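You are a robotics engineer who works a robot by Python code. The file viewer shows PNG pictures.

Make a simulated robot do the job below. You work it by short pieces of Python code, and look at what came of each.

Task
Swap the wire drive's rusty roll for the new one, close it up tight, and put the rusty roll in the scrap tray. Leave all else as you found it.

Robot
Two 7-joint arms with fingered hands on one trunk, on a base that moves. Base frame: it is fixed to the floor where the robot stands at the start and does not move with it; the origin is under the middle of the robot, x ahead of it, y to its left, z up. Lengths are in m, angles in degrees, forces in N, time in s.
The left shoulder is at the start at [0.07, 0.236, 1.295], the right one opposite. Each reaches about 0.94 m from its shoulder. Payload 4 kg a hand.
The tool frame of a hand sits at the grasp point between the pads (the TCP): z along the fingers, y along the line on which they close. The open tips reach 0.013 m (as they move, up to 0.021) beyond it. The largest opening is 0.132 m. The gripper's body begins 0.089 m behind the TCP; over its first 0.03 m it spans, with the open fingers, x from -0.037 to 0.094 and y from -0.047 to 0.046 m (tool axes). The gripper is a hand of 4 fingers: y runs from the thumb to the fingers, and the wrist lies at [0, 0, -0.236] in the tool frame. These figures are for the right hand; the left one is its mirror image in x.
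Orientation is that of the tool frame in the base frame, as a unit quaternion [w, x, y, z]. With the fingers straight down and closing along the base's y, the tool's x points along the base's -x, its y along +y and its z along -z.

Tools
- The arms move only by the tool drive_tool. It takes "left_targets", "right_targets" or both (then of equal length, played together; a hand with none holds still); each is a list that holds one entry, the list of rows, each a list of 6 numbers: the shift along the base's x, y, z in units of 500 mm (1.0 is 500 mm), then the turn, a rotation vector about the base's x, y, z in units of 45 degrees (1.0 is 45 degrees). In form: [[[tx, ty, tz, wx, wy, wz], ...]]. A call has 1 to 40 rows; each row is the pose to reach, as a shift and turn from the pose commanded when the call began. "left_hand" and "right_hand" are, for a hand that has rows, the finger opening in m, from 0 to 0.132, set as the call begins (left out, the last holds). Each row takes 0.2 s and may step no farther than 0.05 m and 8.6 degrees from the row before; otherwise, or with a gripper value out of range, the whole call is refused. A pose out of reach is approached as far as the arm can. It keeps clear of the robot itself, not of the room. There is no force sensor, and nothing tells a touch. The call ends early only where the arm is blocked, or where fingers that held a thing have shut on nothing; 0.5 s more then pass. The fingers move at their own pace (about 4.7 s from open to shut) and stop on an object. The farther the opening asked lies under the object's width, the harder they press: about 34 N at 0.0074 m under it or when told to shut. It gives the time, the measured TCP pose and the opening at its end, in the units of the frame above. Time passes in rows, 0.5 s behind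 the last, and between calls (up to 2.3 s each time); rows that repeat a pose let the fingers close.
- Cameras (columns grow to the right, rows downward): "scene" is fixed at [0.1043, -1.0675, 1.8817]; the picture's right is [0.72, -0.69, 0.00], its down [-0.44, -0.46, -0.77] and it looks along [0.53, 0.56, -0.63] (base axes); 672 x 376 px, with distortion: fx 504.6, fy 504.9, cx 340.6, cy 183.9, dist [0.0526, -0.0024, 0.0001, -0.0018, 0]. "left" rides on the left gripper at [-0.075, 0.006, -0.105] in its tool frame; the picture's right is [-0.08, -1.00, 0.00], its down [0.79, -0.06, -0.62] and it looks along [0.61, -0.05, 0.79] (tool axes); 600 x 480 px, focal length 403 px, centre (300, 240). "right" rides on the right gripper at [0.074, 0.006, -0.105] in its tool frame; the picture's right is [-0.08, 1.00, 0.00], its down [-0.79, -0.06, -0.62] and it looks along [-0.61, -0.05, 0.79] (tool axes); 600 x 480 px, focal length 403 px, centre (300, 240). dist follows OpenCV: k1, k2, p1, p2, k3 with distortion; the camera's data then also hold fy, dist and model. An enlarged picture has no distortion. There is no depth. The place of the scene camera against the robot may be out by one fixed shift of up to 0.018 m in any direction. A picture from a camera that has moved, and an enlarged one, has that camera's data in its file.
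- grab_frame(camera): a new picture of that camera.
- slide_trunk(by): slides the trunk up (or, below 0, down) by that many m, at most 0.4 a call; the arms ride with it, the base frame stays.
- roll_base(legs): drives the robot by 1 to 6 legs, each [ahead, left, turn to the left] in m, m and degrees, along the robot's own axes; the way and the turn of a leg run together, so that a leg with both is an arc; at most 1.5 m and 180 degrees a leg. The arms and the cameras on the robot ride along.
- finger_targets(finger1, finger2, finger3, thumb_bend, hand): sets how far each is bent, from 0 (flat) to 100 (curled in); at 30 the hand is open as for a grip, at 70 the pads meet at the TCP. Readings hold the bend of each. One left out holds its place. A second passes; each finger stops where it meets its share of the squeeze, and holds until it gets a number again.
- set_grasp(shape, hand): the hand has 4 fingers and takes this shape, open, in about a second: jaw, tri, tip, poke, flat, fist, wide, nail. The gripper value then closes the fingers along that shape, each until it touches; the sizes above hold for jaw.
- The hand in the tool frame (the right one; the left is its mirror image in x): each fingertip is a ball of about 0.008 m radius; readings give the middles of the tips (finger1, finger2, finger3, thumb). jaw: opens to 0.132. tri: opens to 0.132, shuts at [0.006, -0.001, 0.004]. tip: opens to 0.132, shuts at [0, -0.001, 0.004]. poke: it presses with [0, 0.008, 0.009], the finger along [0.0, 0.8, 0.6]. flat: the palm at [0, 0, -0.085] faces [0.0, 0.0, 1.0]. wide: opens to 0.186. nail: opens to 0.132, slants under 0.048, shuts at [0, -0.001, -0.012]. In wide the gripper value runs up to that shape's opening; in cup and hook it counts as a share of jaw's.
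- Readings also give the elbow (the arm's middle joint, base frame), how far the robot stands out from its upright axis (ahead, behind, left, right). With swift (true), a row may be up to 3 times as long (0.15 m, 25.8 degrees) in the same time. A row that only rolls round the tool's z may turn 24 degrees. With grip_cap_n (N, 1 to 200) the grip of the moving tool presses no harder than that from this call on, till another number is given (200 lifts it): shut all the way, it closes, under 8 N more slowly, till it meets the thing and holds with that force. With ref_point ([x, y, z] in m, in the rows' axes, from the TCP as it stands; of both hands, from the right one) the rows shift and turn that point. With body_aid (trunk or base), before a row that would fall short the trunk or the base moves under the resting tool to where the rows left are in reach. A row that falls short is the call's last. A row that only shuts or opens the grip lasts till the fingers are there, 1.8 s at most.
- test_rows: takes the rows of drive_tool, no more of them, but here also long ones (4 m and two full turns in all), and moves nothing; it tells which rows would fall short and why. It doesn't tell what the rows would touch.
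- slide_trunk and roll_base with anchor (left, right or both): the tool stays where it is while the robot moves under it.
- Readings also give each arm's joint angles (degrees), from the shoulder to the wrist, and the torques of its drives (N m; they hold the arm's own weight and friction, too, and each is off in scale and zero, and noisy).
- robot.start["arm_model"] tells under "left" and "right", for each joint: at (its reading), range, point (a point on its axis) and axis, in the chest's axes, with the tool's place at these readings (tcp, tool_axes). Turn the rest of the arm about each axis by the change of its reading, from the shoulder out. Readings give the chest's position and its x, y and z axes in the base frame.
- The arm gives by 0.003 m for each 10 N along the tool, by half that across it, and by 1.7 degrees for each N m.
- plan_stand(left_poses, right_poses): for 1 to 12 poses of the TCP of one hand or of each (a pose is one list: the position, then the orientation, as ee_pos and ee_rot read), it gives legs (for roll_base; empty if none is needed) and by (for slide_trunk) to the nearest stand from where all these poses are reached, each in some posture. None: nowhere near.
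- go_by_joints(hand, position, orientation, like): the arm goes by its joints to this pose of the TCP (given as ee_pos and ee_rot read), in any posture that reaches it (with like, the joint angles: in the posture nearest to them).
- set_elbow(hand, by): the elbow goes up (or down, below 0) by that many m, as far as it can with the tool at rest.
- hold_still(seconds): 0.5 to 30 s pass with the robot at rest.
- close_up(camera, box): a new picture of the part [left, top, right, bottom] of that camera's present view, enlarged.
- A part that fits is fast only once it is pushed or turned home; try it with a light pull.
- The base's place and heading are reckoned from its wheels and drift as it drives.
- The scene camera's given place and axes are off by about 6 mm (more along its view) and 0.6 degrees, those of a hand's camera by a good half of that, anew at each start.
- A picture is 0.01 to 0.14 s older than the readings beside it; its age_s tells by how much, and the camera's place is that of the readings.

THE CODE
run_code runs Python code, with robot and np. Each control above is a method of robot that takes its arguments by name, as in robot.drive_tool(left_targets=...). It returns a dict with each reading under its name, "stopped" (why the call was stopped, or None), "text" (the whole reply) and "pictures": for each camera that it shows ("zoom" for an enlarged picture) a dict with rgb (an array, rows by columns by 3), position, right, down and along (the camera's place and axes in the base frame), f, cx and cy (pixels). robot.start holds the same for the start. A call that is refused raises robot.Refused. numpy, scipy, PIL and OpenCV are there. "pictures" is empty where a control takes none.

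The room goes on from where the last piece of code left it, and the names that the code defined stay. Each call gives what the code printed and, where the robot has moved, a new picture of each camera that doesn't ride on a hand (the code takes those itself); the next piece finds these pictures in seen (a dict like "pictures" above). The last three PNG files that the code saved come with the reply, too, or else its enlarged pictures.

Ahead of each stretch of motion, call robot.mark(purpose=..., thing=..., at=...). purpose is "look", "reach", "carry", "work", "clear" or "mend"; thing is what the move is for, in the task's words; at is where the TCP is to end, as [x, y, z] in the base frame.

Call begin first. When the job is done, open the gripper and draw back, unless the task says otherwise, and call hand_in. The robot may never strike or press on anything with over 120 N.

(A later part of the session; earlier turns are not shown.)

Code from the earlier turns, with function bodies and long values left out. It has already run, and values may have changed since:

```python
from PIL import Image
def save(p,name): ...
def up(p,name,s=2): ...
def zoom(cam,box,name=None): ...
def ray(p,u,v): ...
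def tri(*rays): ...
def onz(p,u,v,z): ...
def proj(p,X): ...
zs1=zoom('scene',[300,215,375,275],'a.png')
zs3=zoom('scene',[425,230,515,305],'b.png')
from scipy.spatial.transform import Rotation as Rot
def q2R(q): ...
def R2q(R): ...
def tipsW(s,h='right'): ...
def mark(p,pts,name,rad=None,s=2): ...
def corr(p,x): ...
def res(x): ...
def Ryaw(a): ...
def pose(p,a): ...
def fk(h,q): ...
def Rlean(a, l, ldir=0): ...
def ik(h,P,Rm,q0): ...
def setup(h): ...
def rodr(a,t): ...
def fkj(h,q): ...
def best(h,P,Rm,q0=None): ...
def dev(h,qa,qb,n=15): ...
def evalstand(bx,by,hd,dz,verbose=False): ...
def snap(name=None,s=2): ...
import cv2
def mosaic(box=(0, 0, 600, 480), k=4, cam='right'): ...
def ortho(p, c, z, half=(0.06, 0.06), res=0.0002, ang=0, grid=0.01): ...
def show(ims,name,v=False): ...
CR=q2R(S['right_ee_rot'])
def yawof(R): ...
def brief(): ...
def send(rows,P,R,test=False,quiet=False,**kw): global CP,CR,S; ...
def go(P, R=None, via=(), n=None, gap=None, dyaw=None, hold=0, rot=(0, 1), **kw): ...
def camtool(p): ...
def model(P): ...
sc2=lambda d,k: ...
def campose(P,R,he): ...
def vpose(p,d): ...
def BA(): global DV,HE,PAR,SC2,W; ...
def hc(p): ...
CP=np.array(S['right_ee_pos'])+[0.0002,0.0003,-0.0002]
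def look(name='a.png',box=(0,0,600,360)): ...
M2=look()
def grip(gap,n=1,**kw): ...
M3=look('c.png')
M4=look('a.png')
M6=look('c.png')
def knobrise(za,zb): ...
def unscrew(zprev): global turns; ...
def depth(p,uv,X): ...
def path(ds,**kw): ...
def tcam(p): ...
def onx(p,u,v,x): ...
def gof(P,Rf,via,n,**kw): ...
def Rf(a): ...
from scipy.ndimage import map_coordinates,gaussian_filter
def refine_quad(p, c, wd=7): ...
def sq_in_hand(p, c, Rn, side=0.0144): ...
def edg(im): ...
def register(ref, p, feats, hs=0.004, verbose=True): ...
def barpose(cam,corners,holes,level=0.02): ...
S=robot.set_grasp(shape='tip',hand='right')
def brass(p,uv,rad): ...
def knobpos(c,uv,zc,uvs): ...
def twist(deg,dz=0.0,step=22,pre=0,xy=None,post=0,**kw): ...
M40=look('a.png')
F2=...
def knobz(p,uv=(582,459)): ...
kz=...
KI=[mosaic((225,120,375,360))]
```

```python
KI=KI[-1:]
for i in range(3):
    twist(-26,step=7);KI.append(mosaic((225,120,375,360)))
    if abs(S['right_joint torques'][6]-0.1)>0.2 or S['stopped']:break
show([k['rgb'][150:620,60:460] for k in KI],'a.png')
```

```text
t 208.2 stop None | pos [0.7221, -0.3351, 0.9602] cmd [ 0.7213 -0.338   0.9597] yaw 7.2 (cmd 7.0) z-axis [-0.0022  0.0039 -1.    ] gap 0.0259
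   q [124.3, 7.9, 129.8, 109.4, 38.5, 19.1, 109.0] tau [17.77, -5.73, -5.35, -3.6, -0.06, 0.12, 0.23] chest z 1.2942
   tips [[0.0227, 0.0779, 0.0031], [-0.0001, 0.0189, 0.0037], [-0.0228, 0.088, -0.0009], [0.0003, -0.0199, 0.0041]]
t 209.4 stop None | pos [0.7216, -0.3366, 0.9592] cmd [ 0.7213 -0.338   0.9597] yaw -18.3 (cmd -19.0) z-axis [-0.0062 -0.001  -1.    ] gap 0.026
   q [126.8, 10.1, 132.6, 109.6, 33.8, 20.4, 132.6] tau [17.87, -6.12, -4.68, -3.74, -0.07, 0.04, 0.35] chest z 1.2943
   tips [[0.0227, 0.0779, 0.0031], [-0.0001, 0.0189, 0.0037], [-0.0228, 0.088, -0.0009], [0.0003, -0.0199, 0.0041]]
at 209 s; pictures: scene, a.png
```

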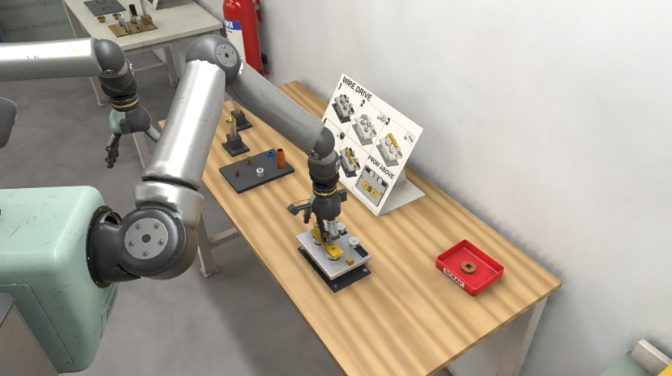

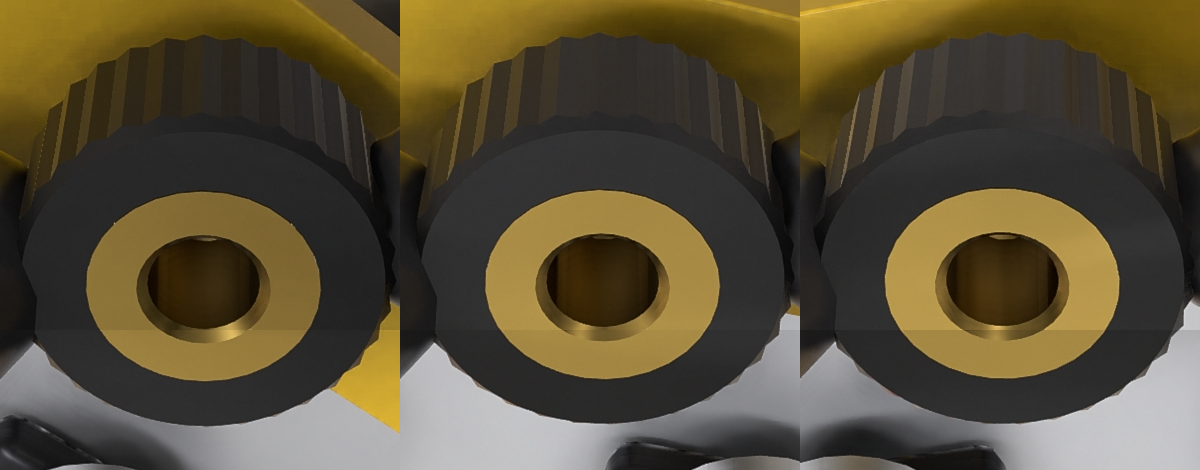

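```python
def knurl(p,N=None):
    c=tcam(p);a=brass(c,(2*580-900,2*459-480),140);o,d=ray(c,*a[0]);top=o+d*(-0.003-o[2])/d[2]
    ang=np.radians(np.arange(-50,50,0.25));rr=np.arange(0.0115,0.0175,0.00002)
    X=np.stack([top[0]+rr[None]*np.cos(ang)[:,None],top[1]+rr[None]*np.sin(ang)[:,None],np.full((len(ang),len(rr)),top[2]+0.014)],-1)
    uv=(proj(c,X)-0.5).astype(np.float32);im=cv2.remap(p['rgb'],uv[...,0],uv[...,1],cv2.INTER_LINEAR).astype(float);y=gaussian_filter(im[...,0]-im[...,2],(1,5))
    r=rr[np.gradient(y,axis=1).argmax(1)];r=r-np.polyval(np.polyfit(ang,r,3),ang);r=np.clip(r,-3e-4,3e-4)
    if N is None:
        Ns=np.arange(20,45,0.25);N=Ns[np.argmax([abs((r*np.exp(1j*n*ang)).sum()) for n in Ns])]
    return N,round(np.degrees(np.angle((r*np.exp(1j*N*ang)).sum()))/N,2)
print([knurl(k) for k in KI])
Mb=look('a.png');print(knobz(Mb))
```

```text
[(np.float64(30.5), np.float64(4.01)), (np.float64(30.5), np.float64(2.94)), (np.float64(30.5), np.float64(-0.68))]
(np.float64(0.96318), array([ 0.7221, -0.3371,  0.9595]), array([581.1841, 456.8137]))
at 209 s; pictures: a.png
```

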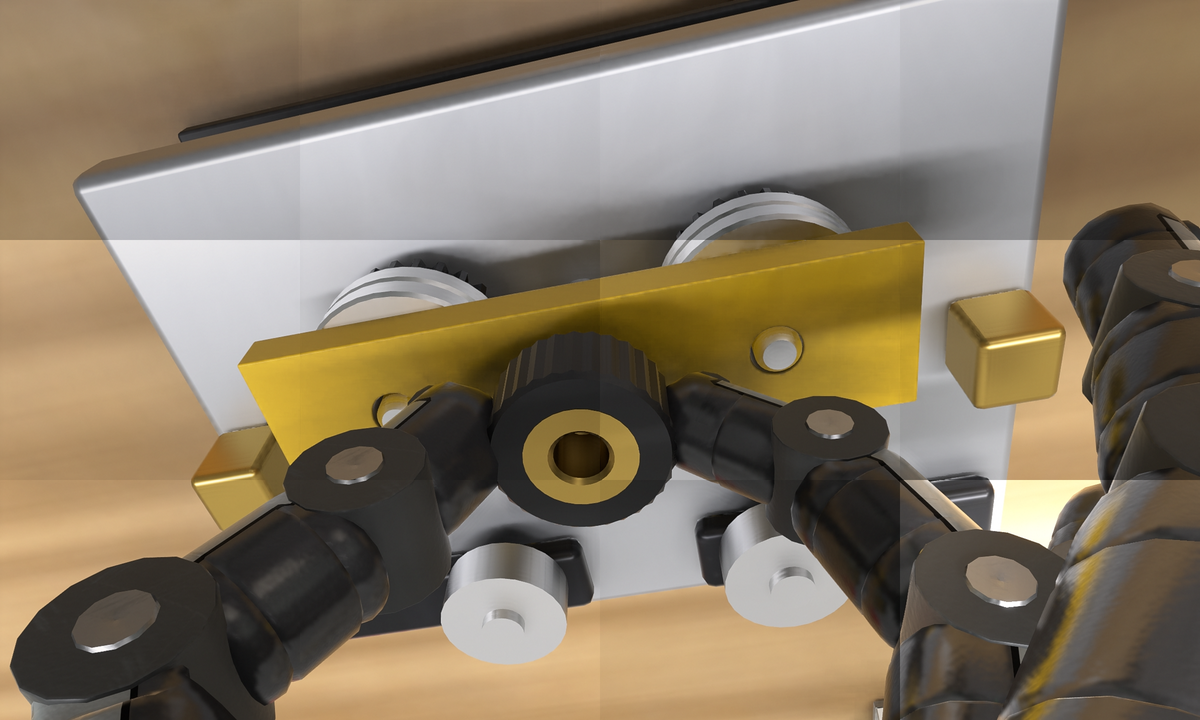

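```python
twist(-8,step=4);KI.append(mosaic((225,120,375,360)));print([knurl(k,30) for k in KI])
show([k['rgb'][150:620,60:460] for k in KI[-2:]],'a.png')
```

```text
t 210.2 stop None | pos [0.7215, -0.3366, 0.9593] cmd [ 0.7213 -0.338   0.9597] yaw -26.3 (cmd -27.0) z-axis [-0.0034  0.0029 -1.    ] gap 0.026
   q [127.7, 10.8, 133.4, 109.9, 32.2, 20.5, 140.0] tau [16.95, -5.33, -5.91, -2.91, -0.37, 0.28, 0.6] chest z 1.2942
   tips [[0.0227, 0.0779, 0.0031], [-0.0001, 0.0189, 0.0037], [-0.0228, 0.088, -0.0009], [0.0003, -0.0199, 0.0041]]
[(30, np.float64(4.12)), (30, np.float64(3.0)), (30, np.float64(-0.6)), (30, np.float64(-2.57))]
at 210 s; pictures: scene, a.png
```

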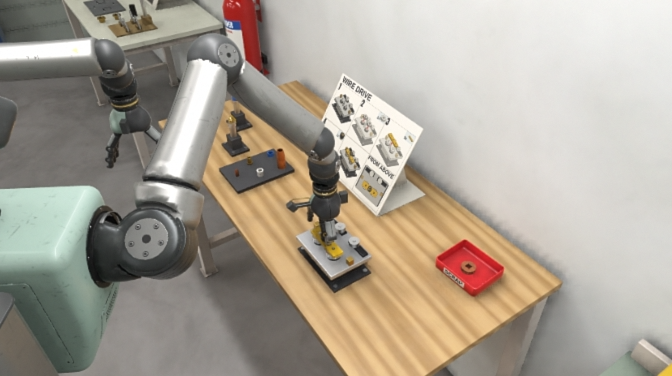

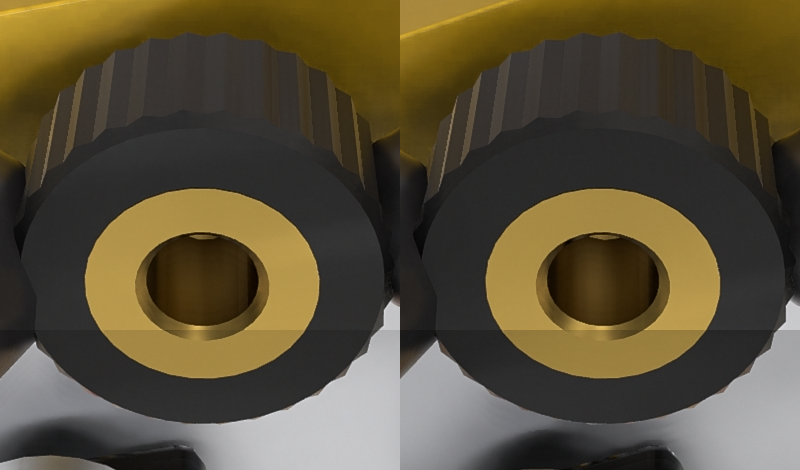

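```python
def sub(p):
    return {**p,'rgb':p['rgb'][480:1440,900:1500],'cx':p['cx']-900,'cy':p['cy']-480}
print('slip on first loosening',knurl(sub(M3),30),knurl(sub(M4),30))
twist(-9,step=4);KI.append(mosaic((225,120,375,360)));print([knurl(k,30) for k in KI[-2:]])
show([k['rgb'][150:620,60:460] for k in [sub(M3)]+KI[-2:]],'a.png')
```

```text
slip on first loosening (30, np.float64(-2.53)) (30, np.float64(-2.67))
t 211.2 stop None | pos [0.7216, -0.3367, 0.9593] cmd [ 0.7213 -0.338   0.9597] yaw -35.0 (cmd -36.0) z-axis [ 0.0026 -0.005  -1.    ] gap 0.026
   q [128.5, 11.2, 134.4, 110.2, 30.3, 20.5, 148.1] tau [16.68, -5.89, -5.05, -2.8, -0.4, 0.24, 0.77] chest z 1.2943
   tips [[0.0227, 0.0779, 0.0031], [-0.0001, 0.0189, 0.0037], [-0.0228, 0.088, -0.0009], [0.0003, -0.0199, 0.0041]]
[(30, np.float64(-2.57)), (30, np.float64(-5.06))]
at 211 s; pictures: scene, a.png
```

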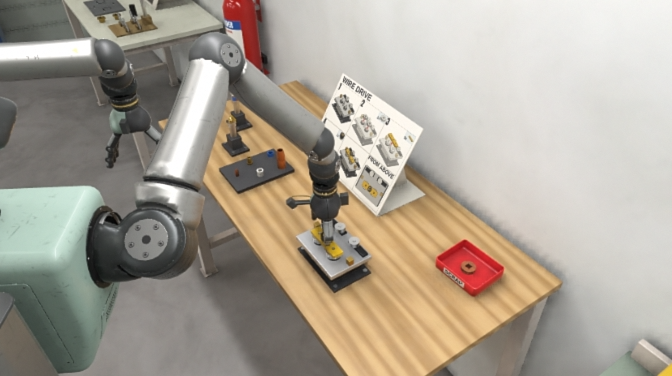

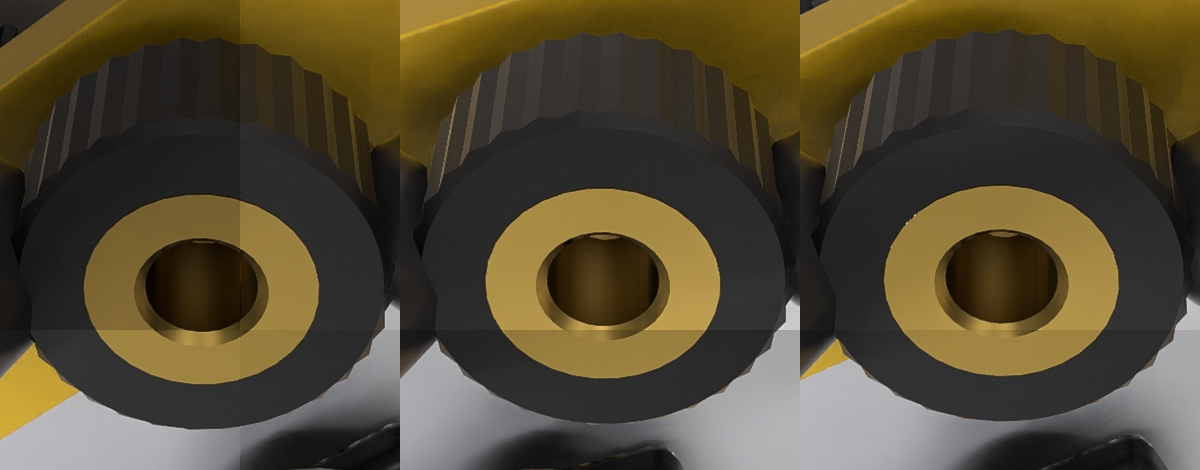

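```python
robot.mark(purpose="clear",thing="wire drive's knob",at=[0.68,-0.335,1.10])
send([np.zeros(6)]*1+[[0,0,0.0005/0.5,0,0,0]],CP+[0,0,0.0005],CR,right_hand=0.042)
Mf=look('c.png');print(knobz(Mf))
go([0.68,-0.335,1.10],via=[CP+[0,0,0.05]],gap=0.10,n=10)
Mg=look('a.png',box=(0,0,600,480))
zf=zoom('scene',[300,215,375,275]);zt=zoom('scene',[425,230,515,305])
Image.fromarray(np.vstack([np.hstack([zs1['rgb'],zf['rgb']]),np.hstack([zs3['rgb'],zt['rgb']])])).save('b.png')
```

```text
t 213.2 stop None | pos [0.7216, -0.3364, 0.9604] cmd [ 0.7213 -0.338   0.9602] yaw -36.0 (cmd -36.0) z-axis [-0.0006 -0.0019 -1.    ] gap 0.0425
   q [128.6, 11.3, 134.5, 110.1, 30.1, 20.8, 149.1] tau [15.36, -5.55, -4.22, -3.3, 0.03, 0.18, 0.09] chest z 1.2943
   tips [[0.023, 0.0993, -0.0092], [-0.0002, 0.0293, 0.005], [-0.0232, 0.1008, -0.0101], [0.0003, -0.0312, 0.0038]]
(np.float64(0.96327), array([ 0.722 , -0.3373,  0.9603]), array([580.4228, 454.1625]))
t 215.8 stop None | pos [0.6822, -0.333, 1.101] cmd [ 0.68  -0.335  1.1  ] yaw -36.0 (cmd -36.0) z-axis [ 0.0013 -0.0025 -1.    ] gap 0.0993
   q [147.6, -1.3, 126.9, 119.8, 32.5, 35.3, 148.4] tau [12.74, -5.1, -3.65, -5.37, 0.11, 0.21, 0.15] chest z 1.2943
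   tips [[0.0233, 0.101, -0.0104], [-0.0002, 0.0586, 0.0049], [-0.0232, 0.1008, -0.0101], [0.0008, -0.0591, 0.0039]]
at 216 s; pictures: scene, c.png, a.png, b.png
```

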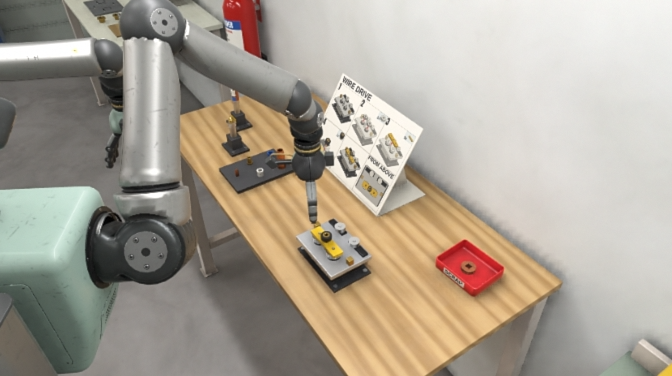

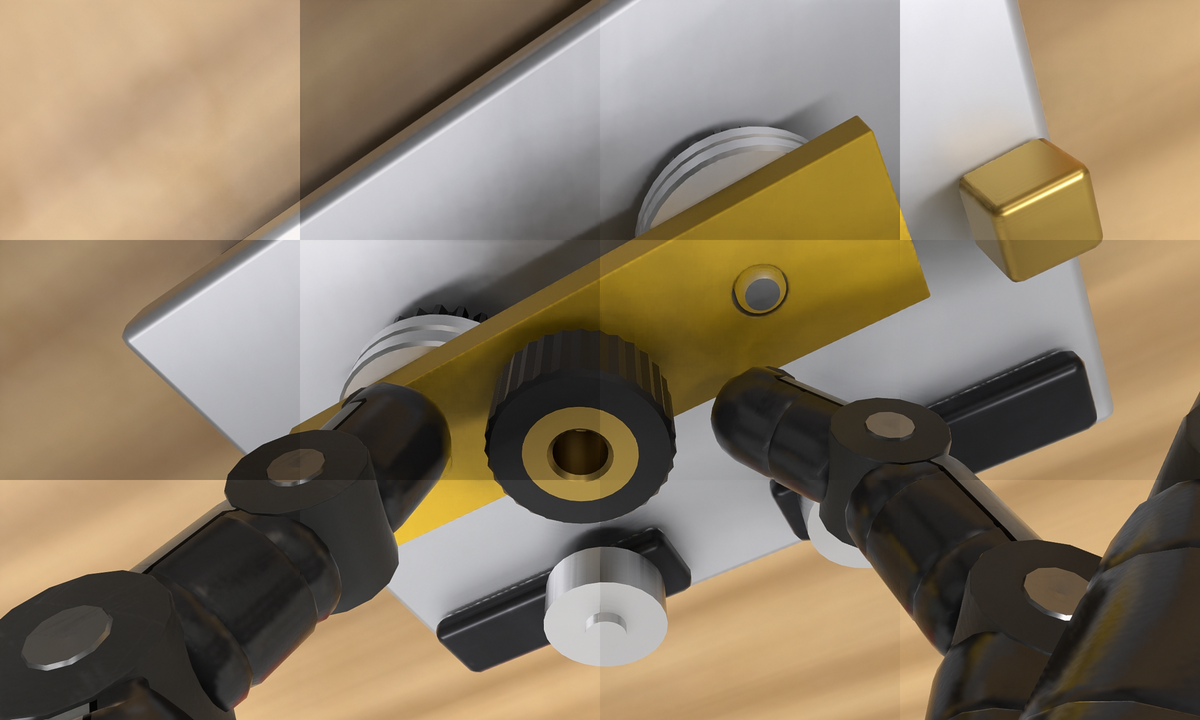

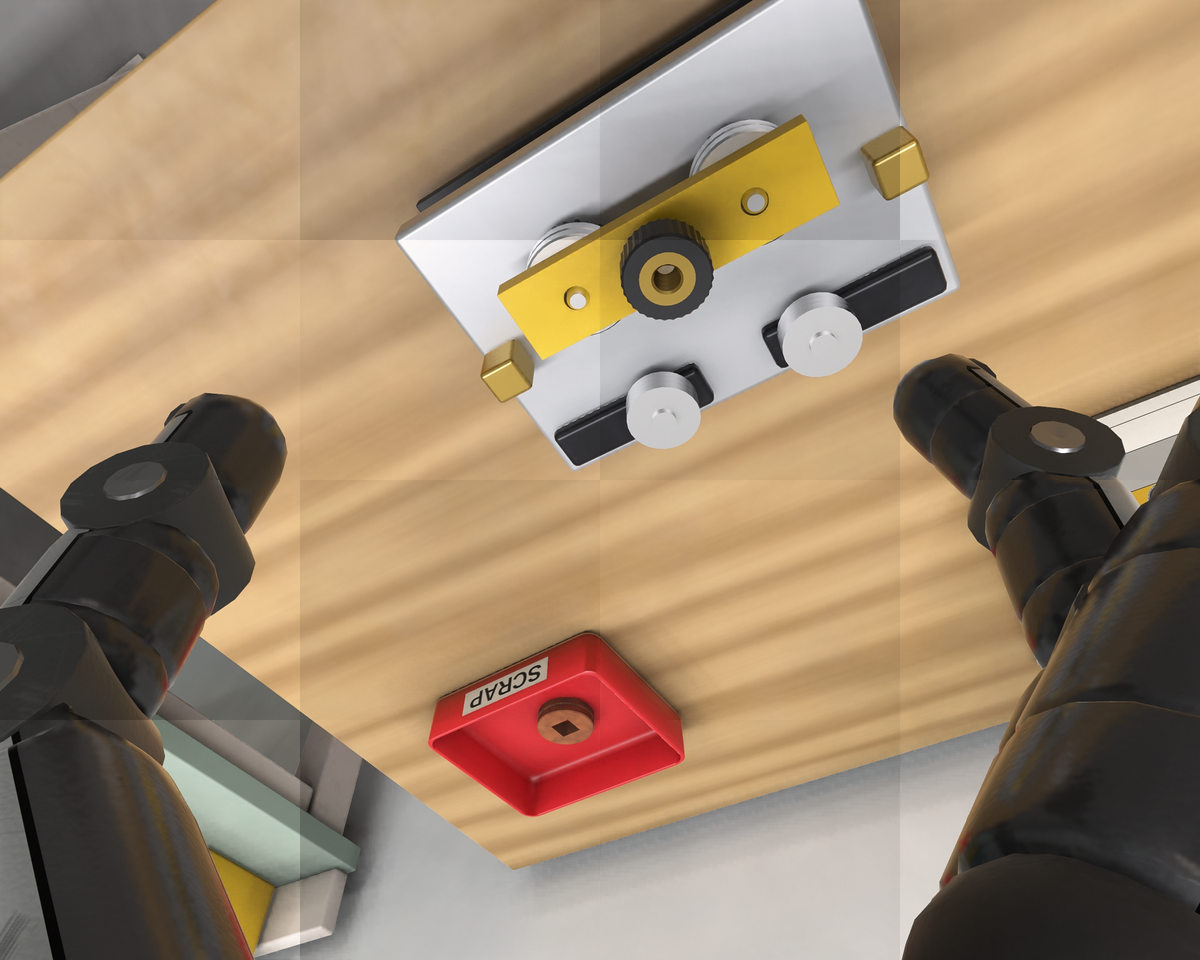

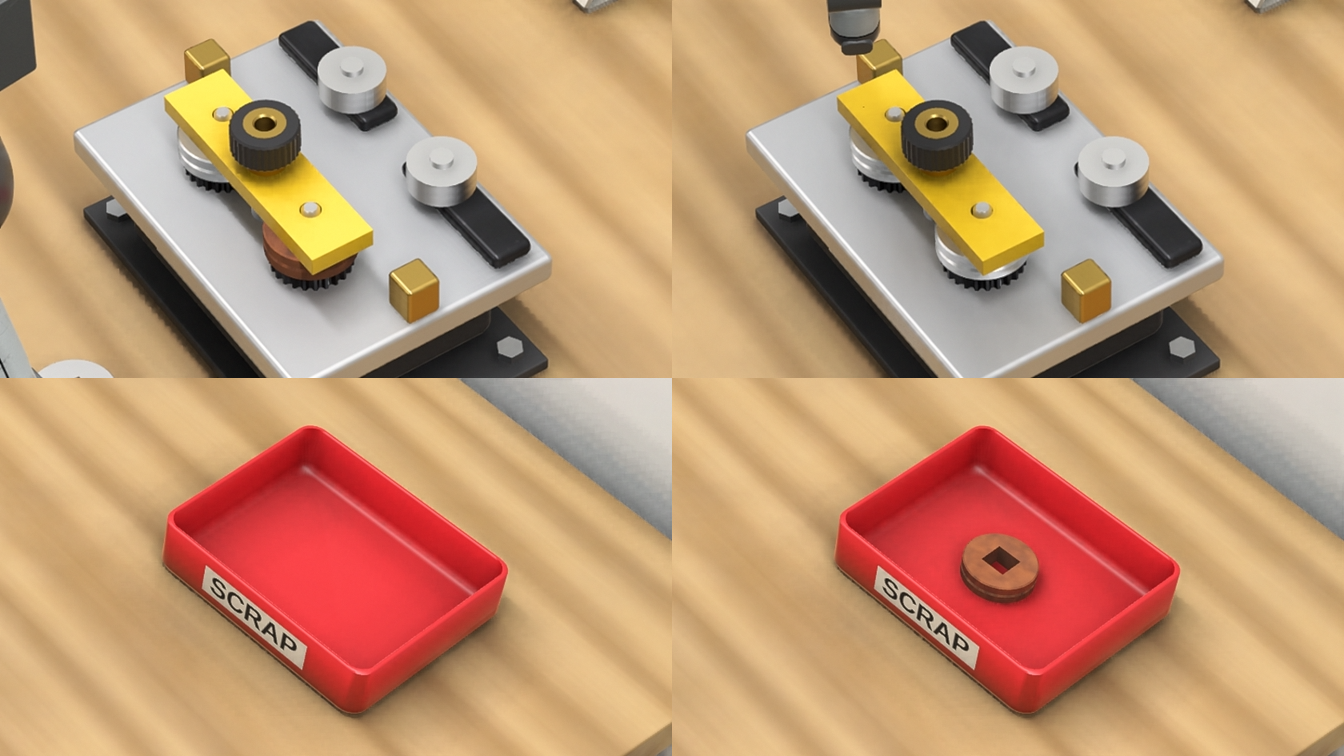

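Request:
hand_in()

```text
Handed in.
```

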